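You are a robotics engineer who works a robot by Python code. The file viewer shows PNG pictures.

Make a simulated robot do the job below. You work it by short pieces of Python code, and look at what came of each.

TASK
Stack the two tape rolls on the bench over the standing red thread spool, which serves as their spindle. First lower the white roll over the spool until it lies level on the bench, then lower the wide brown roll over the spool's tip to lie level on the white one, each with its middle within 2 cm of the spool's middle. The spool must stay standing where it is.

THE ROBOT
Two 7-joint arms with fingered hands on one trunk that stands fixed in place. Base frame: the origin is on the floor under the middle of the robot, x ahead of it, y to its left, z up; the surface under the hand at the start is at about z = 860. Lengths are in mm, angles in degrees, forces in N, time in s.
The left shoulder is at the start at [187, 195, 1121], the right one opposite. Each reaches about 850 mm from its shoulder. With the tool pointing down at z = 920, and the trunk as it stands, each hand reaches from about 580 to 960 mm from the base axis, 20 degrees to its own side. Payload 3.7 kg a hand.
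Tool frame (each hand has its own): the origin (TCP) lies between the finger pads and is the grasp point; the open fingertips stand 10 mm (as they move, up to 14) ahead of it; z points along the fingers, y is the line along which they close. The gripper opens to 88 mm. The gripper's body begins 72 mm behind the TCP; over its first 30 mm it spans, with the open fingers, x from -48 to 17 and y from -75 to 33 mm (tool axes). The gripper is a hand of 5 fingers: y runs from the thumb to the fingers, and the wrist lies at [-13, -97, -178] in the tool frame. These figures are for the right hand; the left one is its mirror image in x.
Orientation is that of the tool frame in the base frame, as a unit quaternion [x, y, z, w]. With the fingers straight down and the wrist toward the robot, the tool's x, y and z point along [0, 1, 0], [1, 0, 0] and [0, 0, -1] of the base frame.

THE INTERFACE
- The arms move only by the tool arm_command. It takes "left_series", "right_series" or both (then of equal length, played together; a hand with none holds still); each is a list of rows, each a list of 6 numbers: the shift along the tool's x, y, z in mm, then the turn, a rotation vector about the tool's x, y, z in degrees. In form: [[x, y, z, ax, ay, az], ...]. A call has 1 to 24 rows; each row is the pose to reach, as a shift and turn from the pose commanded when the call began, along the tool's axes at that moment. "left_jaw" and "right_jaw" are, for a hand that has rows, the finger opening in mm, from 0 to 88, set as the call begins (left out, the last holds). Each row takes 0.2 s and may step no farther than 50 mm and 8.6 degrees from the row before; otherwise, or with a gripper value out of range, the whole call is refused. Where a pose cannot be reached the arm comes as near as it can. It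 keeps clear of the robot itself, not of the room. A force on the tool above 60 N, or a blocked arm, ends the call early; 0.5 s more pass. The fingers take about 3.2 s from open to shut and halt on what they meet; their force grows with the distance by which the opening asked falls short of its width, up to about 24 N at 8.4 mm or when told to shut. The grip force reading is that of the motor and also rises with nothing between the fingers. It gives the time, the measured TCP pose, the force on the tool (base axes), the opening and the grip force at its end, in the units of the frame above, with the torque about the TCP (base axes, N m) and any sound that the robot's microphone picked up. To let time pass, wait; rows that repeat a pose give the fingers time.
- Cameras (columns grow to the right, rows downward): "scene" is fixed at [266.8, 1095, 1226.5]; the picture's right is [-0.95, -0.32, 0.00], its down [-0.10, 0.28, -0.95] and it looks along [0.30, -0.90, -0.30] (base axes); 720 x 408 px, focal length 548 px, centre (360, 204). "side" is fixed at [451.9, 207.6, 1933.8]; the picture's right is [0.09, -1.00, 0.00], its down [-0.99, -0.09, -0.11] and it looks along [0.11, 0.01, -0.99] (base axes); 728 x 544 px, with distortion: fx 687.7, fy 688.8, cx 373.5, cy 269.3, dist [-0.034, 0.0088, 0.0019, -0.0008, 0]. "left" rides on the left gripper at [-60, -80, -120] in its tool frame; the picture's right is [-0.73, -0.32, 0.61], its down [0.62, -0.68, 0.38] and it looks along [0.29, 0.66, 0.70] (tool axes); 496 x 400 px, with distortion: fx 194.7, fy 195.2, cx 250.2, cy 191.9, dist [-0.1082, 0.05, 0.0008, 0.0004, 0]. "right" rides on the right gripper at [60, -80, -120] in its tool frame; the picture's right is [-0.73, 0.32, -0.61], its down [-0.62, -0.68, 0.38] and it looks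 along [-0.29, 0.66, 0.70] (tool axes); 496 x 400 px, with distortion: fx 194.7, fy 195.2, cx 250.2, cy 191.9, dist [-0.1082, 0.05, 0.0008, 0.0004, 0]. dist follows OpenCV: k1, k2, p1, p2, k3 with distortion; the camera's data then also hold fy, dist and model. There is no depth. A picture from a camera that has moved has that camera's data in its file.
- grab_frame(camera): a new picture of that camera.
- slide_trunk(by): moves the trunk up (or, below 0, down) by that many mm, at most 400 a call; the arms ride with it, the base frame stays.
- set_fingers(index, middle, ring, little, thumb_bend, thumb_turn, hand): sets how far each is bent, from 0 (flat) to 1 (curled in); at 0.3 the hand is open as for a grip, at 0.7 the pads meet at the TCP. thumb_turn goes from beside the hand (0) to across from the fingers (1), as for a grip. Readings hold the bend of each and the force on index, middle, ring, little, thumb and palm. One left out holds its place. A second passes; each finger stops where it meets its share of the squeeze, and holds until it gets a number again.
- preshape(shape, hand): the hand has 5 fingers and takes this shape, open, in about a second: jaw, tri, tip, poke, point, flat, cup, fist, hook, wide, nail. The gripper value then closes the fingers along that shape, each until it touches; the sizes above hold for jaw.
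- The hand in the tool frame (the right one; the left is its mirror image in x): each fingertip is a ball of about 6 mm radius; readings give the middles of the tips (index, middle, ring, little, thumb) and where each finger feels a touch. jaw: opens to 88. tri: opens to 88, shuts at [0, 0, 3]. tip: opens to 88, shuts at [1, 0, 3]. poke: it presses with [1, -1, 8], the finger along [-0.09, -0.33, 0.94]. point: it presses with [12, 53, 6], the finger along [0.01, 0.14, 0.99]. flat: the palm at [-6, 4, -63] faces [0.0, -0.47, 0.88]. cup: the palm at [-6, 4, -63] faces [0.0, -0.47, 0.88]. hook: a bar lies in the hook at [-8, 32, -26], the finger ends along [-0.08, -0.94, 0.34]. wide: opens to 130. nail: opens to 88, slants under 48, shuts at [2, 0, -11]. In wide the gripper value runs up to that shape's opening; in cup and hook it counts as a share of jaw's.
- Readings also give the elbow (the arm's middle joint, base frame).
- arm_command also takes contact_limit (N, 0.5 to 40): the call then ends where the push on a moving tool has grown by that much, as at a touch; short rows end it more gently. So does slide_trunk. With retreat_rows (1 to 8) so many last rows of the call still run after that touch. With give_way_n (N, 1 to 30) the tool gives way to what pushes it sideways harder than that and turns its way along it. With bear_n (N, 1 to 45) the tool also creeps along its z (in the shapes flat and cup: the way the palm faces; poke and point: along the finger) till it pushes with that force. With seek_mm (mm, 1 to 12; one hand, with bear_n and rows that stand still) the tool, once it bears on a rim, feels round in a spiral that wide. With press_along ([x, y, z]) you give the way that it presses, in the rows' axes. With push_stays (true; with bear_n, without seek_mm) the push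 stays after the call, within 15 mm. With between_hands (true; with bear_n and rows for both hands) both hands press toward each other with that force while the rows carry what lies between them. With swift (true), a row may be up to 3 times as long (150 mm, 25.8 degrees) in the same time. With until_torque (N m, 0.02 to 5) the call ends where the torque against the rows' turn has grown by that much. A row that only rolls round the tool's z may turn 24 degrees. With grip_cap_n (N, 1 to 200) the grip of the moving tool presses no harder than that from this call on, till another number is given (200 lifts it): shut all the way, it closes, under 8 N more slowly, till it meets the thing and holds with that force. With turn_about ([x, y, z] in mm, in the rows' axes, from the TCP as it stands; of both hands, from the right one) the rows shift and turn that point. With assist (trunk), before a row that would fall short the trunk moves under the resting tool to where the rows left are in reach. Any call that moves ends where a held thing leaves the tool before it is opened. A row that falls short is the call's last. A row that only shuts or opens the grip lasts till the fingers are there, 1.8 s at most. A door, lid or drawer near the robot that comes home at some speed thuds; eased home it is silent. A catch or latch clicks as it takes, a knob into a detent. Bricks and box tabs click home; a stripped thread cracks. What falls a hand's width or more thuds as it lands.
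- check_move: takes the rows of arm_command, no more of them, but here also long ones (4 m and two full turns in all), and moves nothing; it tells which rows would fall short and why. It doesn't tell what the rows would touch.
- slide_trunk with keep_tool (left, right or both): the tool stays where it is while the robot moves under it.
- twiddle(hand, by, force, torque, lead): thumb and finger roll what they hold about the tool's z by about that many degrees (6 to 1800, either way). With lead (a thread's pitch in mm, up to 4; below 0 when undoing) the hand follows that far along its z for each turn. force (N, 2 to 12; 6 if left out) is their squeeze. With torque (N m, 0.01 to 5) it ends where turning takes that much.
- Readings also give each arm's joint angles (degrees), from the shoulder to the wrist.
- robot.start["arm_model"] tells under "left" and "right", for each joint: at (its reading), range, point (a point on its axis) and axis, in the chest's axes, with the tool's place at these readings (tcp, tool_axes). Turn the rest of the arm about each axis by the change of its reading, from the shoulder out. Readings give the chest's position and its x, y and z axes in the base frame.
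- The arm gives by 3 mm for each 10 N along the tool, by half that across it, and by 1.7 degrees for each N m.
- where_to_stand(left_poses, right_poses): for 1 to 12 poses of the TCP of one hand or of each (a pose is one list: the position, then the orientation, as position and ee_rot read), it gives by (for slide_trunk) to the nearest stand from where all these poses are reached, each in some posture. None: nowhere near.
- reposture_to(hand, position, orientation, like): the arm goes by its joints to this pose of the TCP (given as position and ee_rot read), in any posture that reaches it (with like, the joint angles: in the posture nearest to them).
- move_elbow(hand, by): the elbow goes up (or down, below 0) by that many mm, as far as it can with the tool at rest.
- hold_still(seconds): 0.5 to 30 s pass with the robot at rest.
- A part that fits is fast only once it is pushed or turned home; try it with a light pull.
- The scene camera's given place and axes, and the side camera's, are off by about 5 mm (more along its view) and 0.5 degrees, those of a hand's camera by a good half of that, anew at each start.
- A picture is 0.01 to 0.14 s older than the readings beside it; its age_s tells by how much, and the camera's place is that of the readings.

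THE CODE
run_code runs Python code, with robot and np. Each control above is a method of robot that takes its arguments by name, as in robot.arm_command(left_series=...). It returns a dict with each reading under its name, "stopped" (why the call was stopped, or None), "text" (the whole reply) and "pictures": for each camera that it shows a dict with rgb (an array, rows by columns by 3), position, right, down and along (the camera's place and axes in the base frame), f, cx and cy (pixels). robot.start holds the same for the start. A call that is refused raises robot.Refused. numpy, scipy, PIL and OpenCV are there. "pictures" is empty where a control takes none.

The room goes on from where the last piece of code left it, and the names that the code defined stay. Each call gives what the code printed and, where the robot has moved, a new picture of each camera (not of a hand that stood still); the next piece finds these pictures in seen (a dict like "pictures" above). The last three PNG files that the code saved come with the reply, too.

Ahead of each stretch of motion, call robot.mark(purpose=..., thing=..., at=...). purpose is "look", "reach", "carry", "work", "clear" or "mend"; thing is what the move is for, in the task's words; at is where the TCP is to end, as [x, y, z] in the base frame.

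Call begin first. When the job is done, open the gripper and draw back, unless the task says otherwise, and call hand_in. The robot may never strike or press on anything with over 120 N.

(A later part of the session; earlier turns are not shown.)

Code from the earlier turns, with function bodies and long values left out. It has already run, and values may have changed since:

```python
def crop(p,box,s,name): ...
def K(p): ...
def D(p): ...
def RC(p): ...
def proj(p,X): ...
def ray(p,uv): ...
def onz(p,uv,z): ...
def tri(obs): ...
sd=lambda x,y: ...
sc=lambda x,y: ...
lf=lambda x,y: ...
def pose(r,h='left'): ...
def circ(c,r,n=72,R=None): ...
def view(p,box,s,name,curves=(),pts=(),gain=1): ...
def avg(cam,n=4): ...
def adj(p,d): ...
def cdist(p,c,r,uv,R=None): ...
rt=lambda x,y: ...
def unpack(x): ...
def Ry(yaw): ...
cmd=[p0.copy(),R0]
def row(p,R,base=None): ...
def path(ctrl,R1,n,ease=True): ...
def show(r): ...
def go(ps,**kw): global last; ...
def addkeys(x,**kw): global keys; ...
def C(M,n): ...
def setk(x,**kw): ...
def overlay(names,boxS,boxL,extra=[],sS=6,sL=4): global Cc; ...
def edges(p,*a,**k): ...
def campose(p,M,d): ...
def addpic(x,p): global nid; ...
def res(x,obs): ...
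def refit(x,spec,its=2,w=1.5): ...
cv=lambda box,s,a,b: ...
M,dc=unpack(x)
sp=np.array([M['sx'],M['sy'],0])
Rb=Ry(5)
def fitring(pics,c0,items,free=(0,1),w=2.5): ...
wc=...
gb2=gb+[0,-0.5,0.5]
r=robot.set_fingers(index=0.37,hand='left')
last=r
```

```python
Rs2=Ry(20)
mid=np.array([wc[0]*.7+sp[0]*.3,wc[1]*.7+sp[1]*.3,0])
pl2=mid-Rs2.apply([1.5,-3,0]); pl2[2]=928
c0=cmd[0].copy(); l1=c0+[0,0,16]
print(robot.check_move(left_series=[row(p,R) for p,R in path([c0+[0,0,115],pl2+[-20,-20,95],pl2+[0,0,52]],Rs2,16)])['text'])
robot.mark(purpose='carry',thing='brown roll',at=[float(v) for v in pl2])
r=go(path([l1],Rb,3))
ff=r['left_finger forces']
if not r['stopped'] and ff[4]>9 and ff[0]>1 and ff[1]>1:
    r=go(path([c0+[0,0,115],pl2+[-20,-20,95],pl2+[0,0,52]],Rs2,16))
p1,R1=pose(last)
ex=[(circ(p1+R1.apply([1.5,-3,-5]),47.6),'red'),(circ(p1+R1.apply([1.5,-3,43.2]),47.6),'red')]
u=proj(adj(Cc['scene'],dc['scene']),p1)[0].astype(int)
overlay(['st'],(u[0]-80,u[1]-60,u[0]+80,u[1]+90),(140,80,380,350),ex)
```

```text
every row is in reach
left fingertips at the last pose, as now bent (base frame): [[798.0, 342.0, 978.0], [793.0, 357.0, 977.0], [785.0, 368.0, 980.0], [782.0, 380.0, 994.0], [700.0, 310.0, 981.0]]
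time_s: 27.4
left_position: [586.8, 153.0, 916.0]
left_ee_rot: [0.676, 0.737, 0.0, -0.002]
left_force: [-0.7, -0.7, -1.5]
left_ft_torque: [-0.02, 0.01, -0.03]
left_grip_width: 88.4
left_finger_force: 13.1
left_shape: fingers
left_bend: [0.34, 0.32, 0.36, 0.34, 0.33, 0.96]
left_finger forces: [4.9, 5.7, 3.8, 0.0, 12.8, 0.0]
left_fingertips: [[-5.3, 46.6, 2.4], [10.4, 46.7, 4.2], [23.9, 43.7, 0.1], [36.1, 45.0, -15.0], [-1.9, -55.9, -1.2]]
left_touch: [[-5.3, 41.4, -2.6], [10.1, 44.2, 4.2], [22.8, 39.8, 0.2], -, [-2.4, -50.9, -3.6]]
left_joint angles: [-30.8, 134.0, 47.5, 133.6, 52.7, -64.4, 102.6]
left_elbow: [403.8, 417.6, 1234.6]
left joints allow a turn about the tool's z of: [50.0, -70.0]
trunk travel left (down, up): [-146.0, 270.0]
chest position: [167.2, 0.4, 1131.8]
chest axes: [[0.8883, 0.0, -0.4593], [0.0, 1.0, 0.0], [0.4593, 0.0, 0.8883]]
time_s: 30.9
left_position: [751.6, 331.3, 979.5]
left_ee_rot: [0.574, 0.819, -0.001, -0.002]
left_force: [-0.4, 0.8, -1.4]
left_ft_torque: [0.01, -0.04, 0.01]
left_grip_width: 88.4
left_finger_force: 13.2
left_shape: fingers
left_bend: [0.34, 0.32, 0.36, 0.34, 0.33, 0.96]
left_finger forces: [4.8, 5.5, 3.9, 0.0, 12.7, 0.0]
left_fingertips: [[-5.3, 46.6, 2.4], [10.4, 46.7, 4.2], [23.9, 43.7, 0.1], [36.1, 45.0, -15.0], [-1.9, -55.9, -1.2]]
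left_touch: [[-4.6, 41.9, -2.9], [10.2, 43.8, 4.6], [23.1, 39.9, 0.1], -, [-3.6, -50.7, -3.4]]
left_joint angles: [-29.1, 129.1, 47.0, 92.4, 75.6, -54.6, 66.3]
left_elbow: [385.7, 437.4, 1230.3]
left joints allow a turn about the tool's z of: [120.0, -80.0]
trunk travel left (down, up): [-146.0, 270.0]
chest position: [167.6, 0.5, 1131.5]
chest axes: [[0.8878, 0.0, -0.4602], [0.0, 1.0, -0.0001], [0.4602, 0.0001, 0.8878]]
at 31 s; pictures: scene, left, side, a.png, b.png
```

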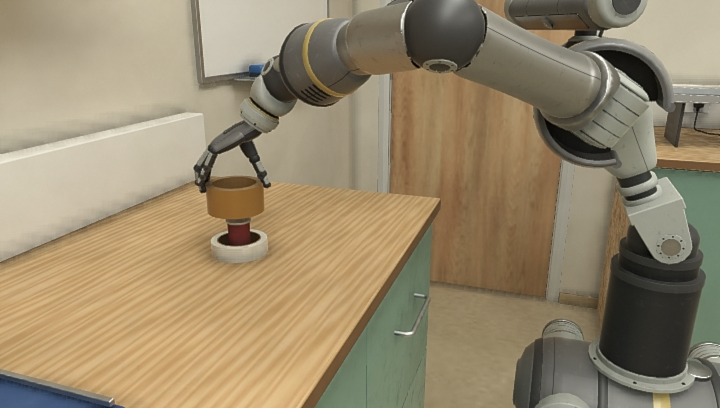

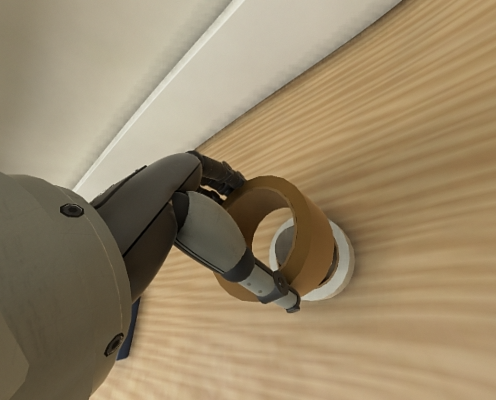

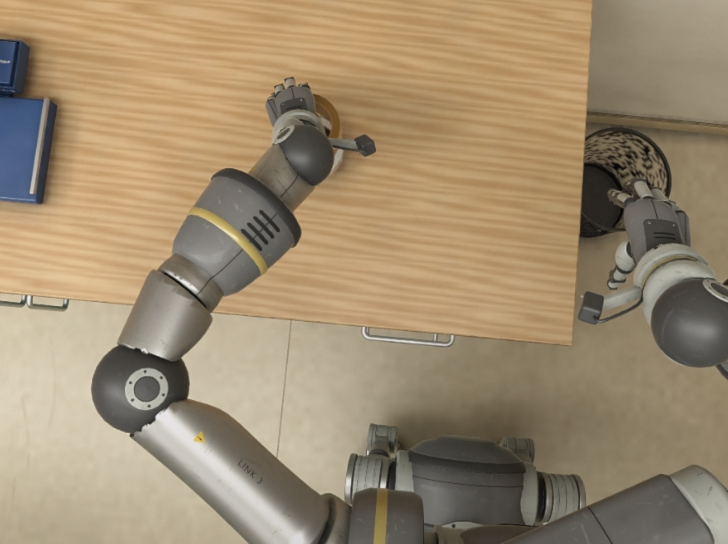

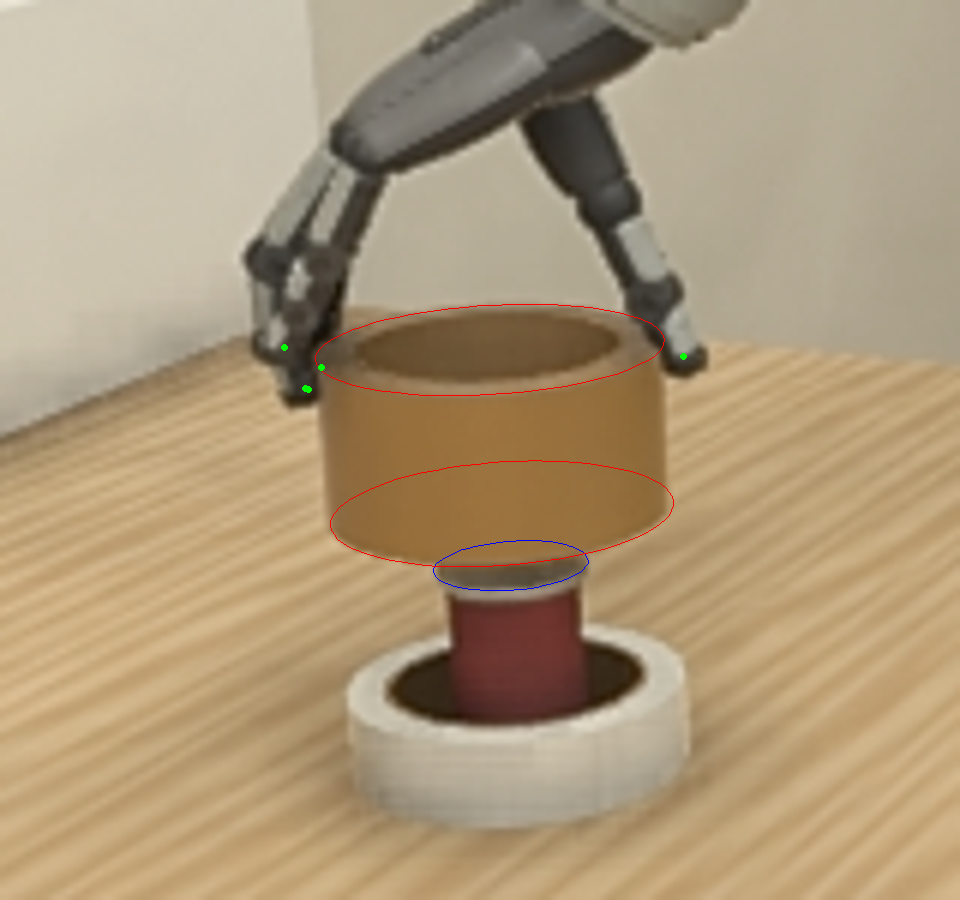

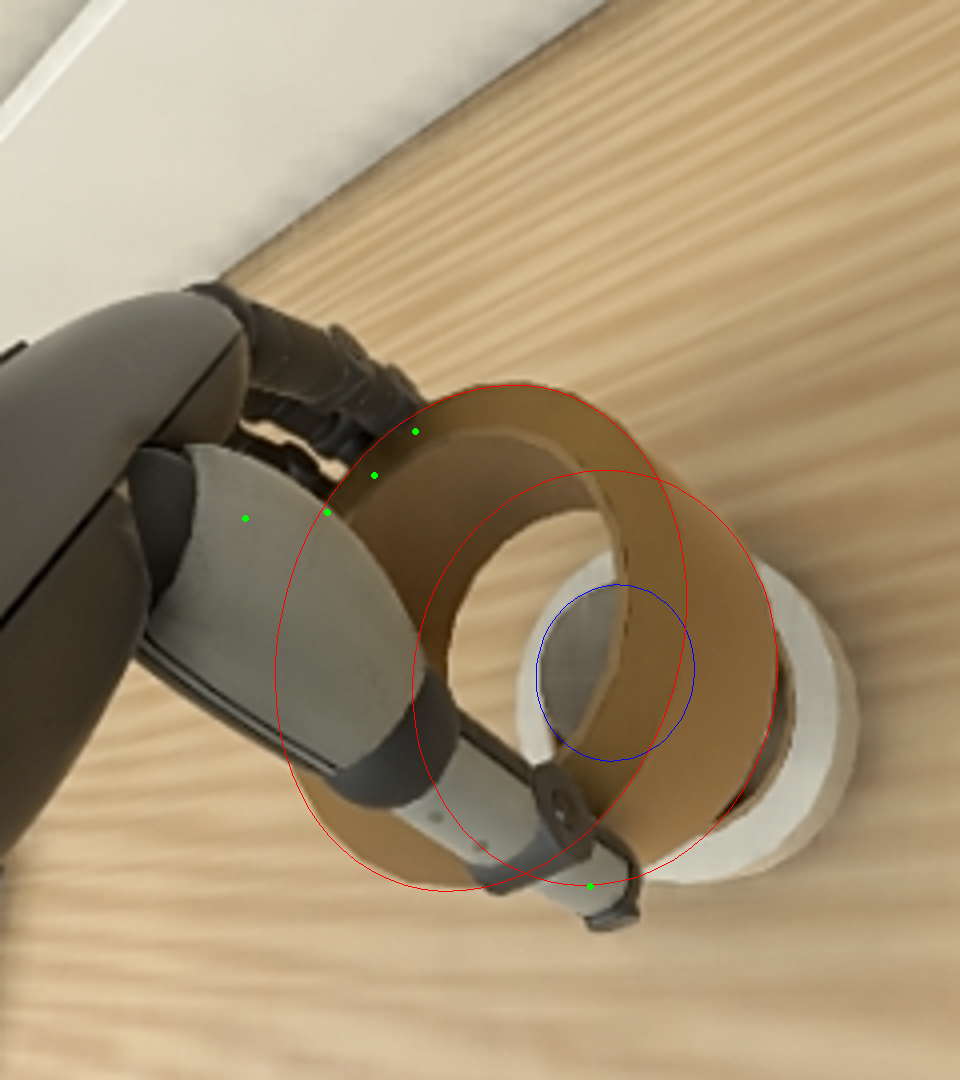

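```python
tgt=pl2+Rs2.apply([0,-1.3,0]); tgt[2]=926.5
r=go(path([tgt],Rs2,11,ease=False),contact_limit=4)
ex=[(circ(mid+[0,0,M['z']+M['wh']+M['bh']],47.6),'red'),(circ(mid+[0,0,M['z']+M['wh']],47.6),'red'),(circ([wc[0],wc[1],M['z']],47.7),'blue')]
overlay([],(160,130,320,280),(140,80,380,350),ex)
```

```text
time_s: 33.4
left_position: [750.4, 329.9, 927.2]
left_ee_rot: [0.574, 0.819, -0.001, -0.001]
left_force: [0.4, 0.4, 1.0]
left_ft_torque: [-0.03, 0.03, -0.04]
left_grip_width: 88.5
left_finger_force: 13.9
left_shape: fingers
left_bend: [0.34, 0.32, 0.36, 0.34, 0.33, 0.96]
left_finger forces: [4.9, 5.6, 3.8, 0.0, 13.3, 0.0]
left_fingertips: [[-5.3, 46.6, 2.4], [10.4, 46.7, 4.2], [23.9, 43.7, 0.1], [36.1, 45.0, -15.0], [-1.9, -55.9, -1.2]]
left_touch: [[-5.3, 42.3, -2.8], [10.6, 43.5, 3.6], [22.9, 39.5, -0.1], -, [-3.3, -51.3, -3.9]]
left_joint angles: [-34.0, 129.6, 45.0, 93.2, 69.7, -50.1, 72.5]
left_elbow: [398.4, 438.0, 1213.5]
left joints allow a turn about the tool's z of: [120.0, -80.0]
trunk travel left (down, up): [-146.0, 270.0]
chest position: [167.4, 0.4, 1131.6]
chest axes: [[0.888, 0.0, -0.4598], [0.0, 1.0, 0.0], [0.4598, 0.0, 0.888]]
at 33 s; pictures: scene, left, side, a.png, b.png
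```

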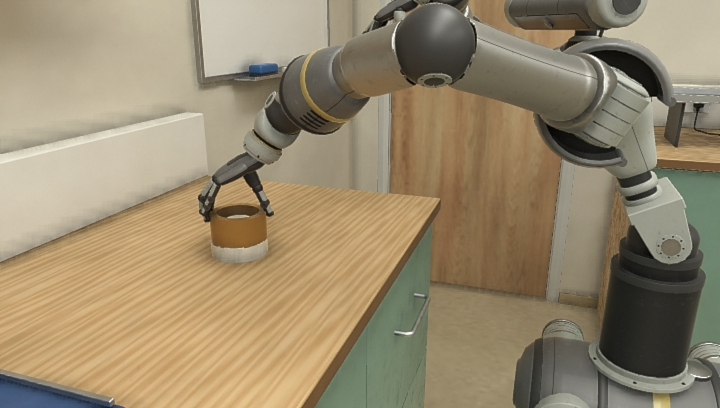

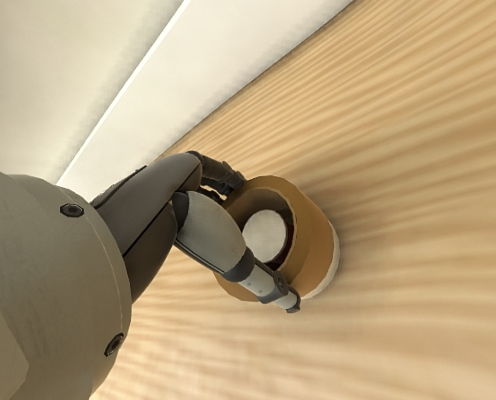

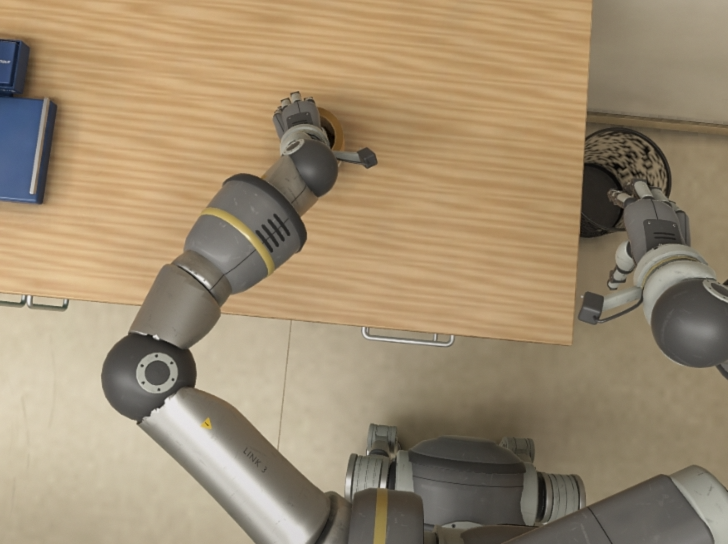

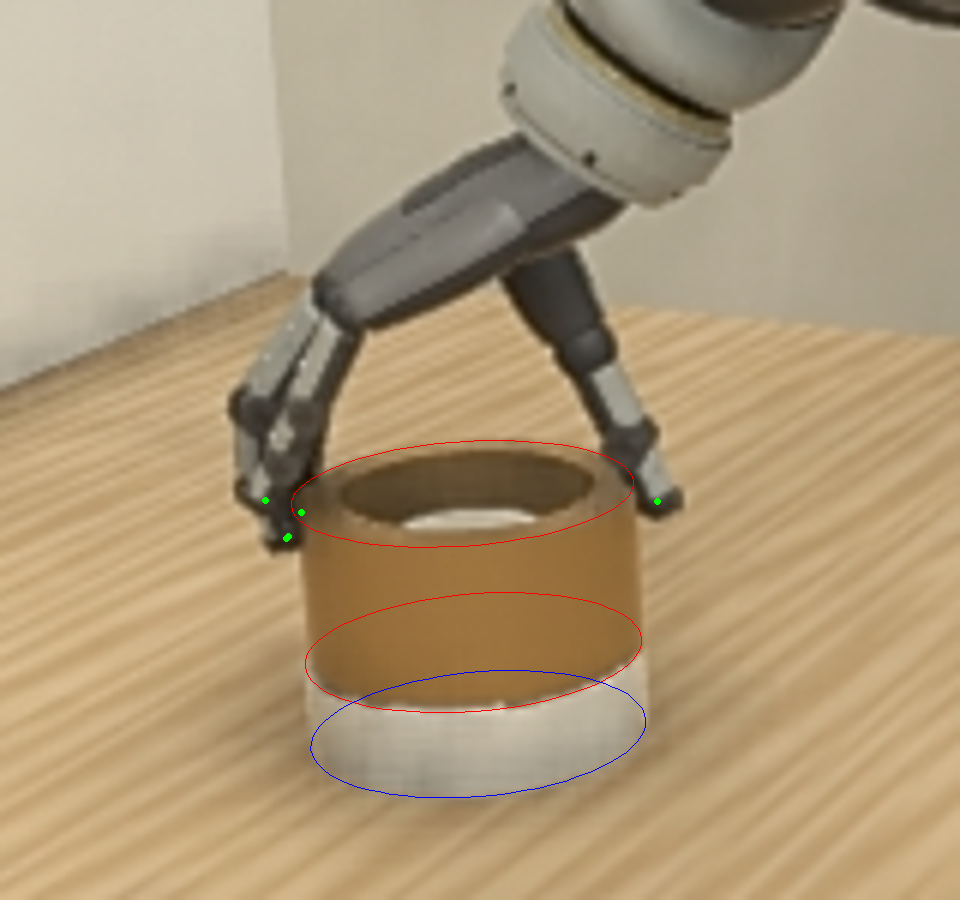

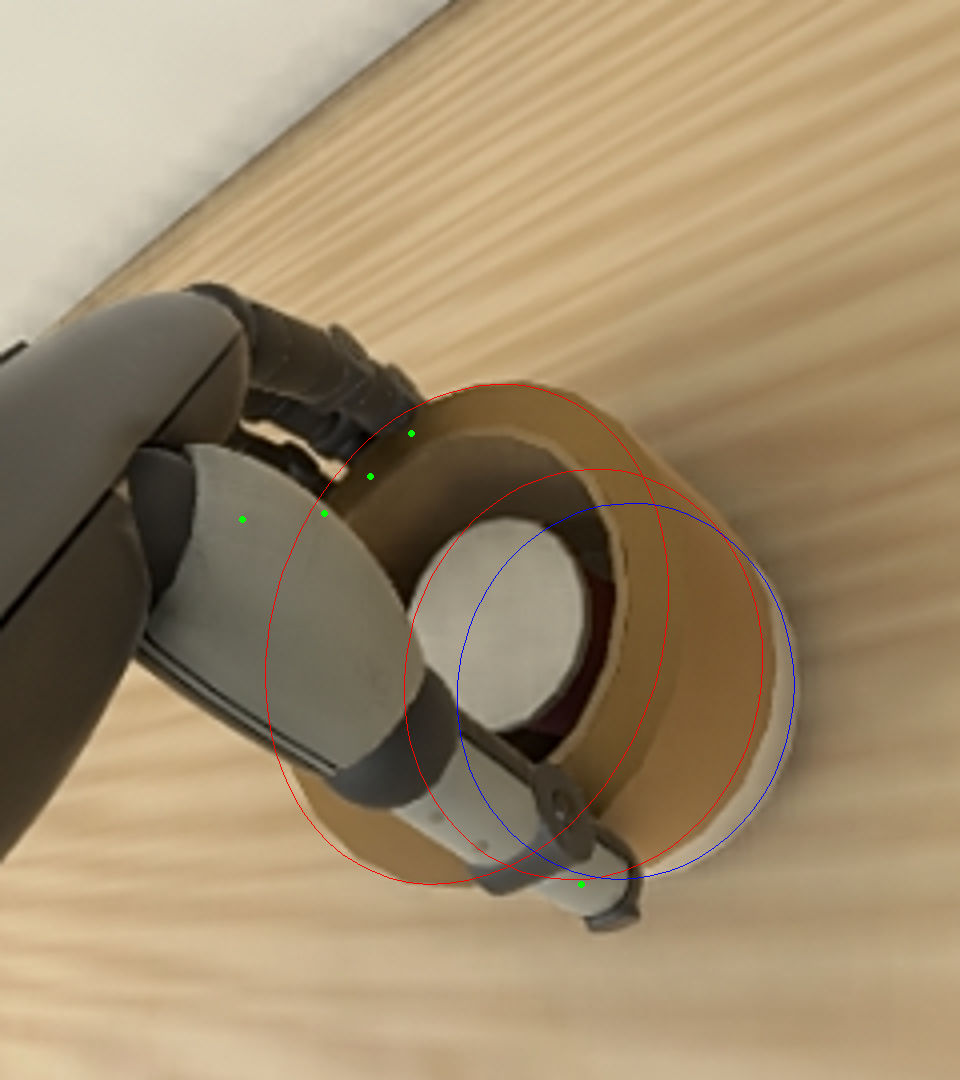

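```python
c0=cmd[0].copy(); end=np.array([620,370,1060.])
robot.mark(purpose='clear',thing='brown roll',at=[float(v) for v in end])
try:
    r=go([(c0,Rs2)]*2,left_jaw=120)
except robot.Refused as e:
    print(e); r=robot.preshape(shape='wide',hand='left'); last=r; show(r)
if r['left_grip_width']>104 and max(r['left_finger forces'])<0.6:
    r=go(path([c0+[0,0,100],end],Ry(15),10))
F={c:avg(c) for c in ['side','scene']}
bc,e=fitring(F,mid+[0,0,M['z']+M['wh']+M['bh']],[('side',0,M['br'],'all'),('scene',0,M['br'],'all'),('scene',0,M['bR'],'all'),('scene',-M['bh'],M['bR'],'near')],free=(0,1,2)); print('brown',bc,e,bc[:2]-sp[:2])
s3,e=fitring(F,sp+[0,0,M['z']+M['sh']],[('side',0,M['sR'],'far'),('side',-2.5,M['sR'],'near')]); print('spool',s3,e,s3[:2]-sp[:2])
cur=[(circ(bc,M['bR']),'blue'),(circ(bc,M['br']),'blue'),(circ([wc[0],wc[1],M['z']],M['wR']),'green'),(circ(*C(M,'st')),'red')]
view(adj(F['scene'],dc['scene']),(185,180,295,280),8,'a.png',cur)
view(adj(F['side'],dc['side']),(262,95,362,195),8,'b.png',cur)
```

```text
time_s: 34.9
left_position: [750.7, 329.1, 926.2]
left_ee_rot: [0.574, 0.819, -0.001, -0.002]
left_force: [-0.4, -0.3, -0.5]
left_mean force: [0.23, -0.05, 0.54]
left_ft_torque: [-0.01, -0.02, 0.0]
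left_grip_width: 121.8
left_finger_force: 0.1
left_shape: wide
left_bend: [0.18, 0.19, 0.17, 0.06, 0.0, 1.0]
left_finger forces: [0.1, 0.1, 0.0, 0.0, 0.0, 0.0]
left_fingertips: [[-5.6, 64.8, -7.8], [8.8, 66.3, -6.9], [23.4, 65.6, -10.0], [37.1, 62.1, -27.6], [0.3, -67.4, -8.7]]
left_joint angles: [-34.1, 129.7, 45.0, 93.2, 69.6, -50.0, 72.6]
left_elbow: [398.4, 438.0, 1213.5]
left joints allow a turn about the tool's z of: [120.0, -80.0]
trunk travel left (down, up): [-146.0, 270.0]
chest position: [167.4, 0.4, 1131.5]
chest axes: [[0.8879, 0.0, -0.46], [0.0, 1.0, 0.0], [0.46, 0.0, 0.8879]]
time_s: 37.4
left_position: [619.9, 368.7, 1061.4]
left_ee_rot: [0.61, 0.792, -0.001, 0.0]
left_force: [-0.8, -0.2, -0.3]
left_ft_torque: [0.01, 0.03, -0.01]
left_grip_width: 121.0
left_finger_force: 0.1
left_shape: wide
left_bend: [0.18, 0.19, 0.17, 0.05, 0.0, 1.0]
left_finger forces: [0.1, 0.0, 0.0, 0.0, 0.1, 0.0]
left_fingertips: [[-4.1, 65.6, -7.7], [8.8, 66.3, -6.9], [23.4, 65.6, -10.0], [35.9, 62.4, -27.5], [-0.4, -67.0, -8.3]]
left_joint angles: [-3.8, 104.6, 45.1, 115.6, 77.8, -72.5, 53.5]
left_elbow: [258.4, 513.5, 1202.0]
left joints allow a turn about the tool's z of: [190.0, -140.0]
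trunk travel left (down, up): [-146.0, 270.0]
chest position: [170.6, -0.6, 1129.0]
chest axes: [[0.8856, 0.0001, -0.4645], [0.0, 1.0, 0.0001], [0.4645, 0.0, 0.8856]]
brown [747.54 329.87 933.34] 0.1931341421028843 [-0.75  0.4 ]
spool [748.75 329.54 919.32] 0.09564679923828454 [0.47 0.06]
at 37 s; pictures: scene, left, side, a.png, b.png
```

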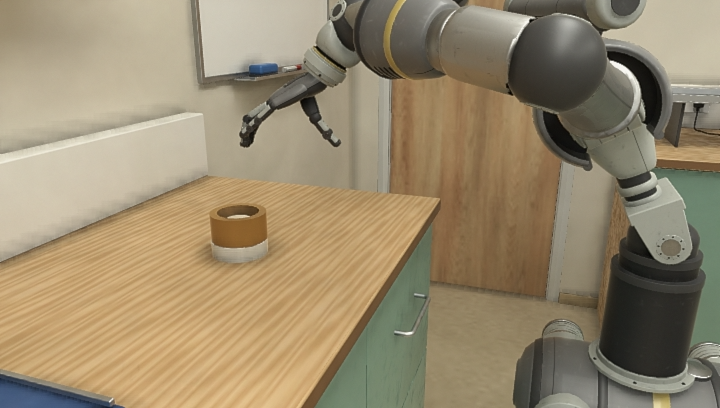

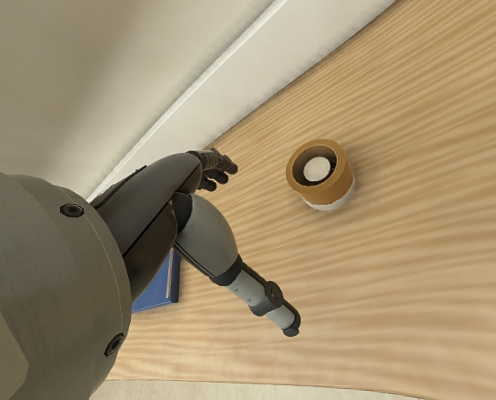

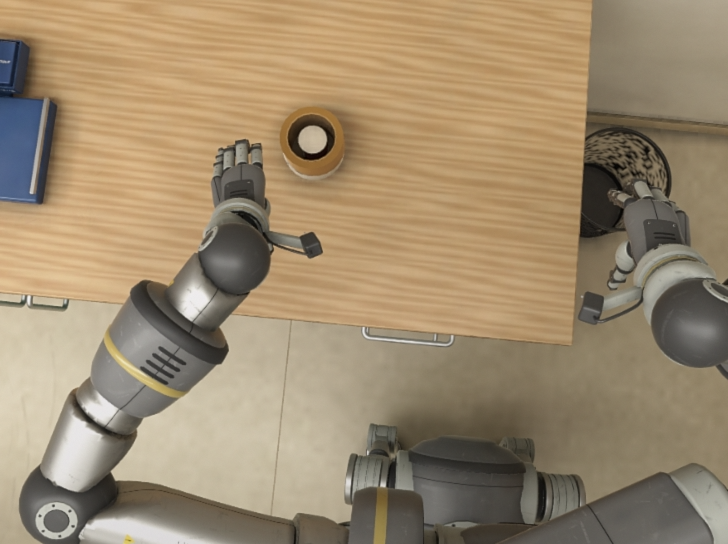

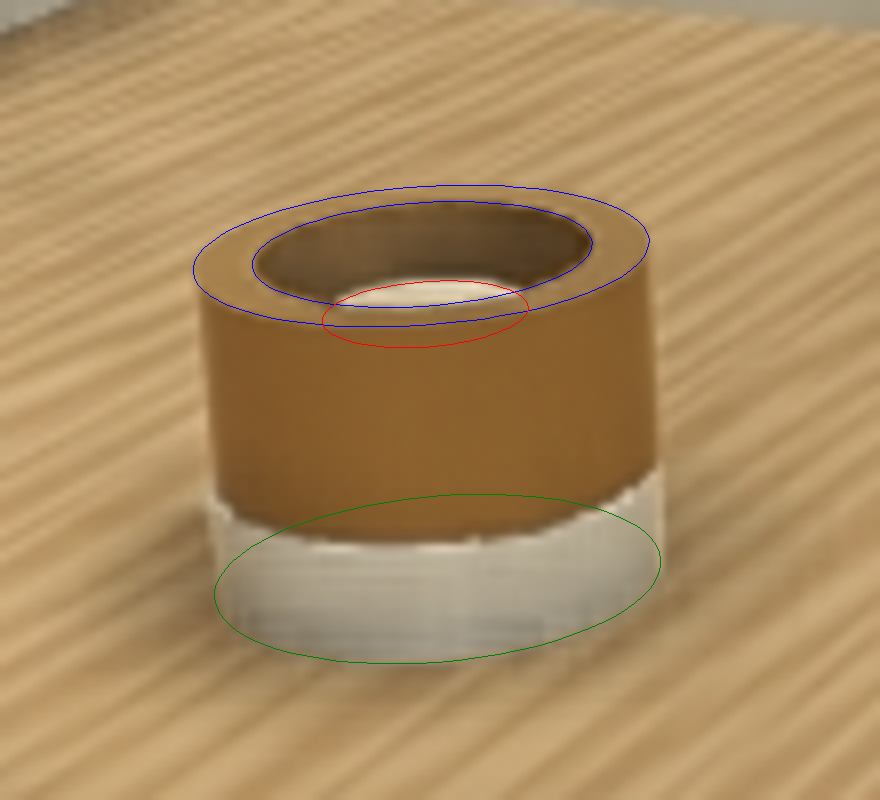

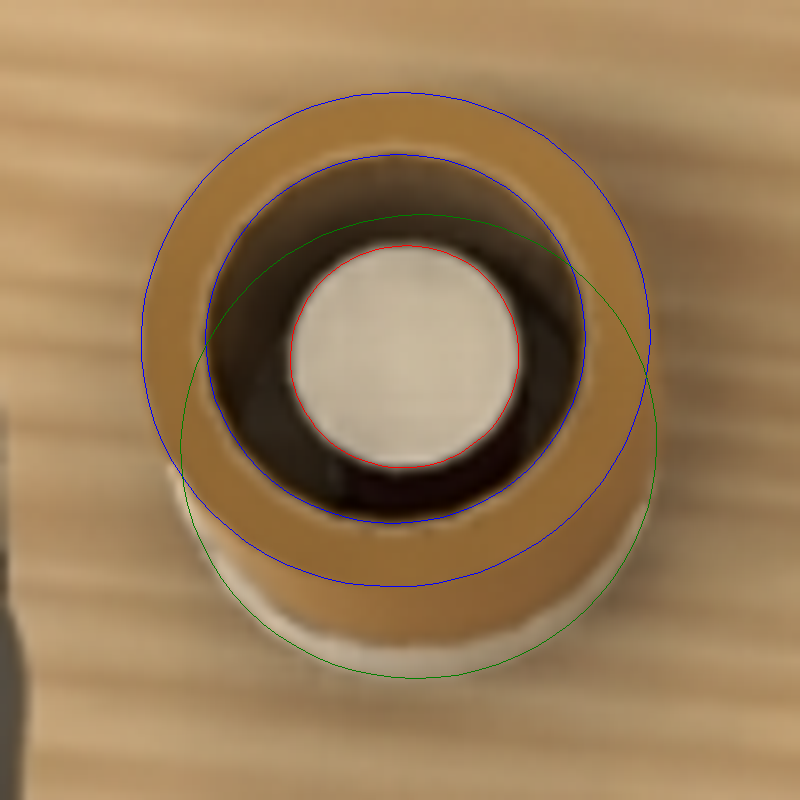

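Request:
hand_in()

```text
Handed in.
```

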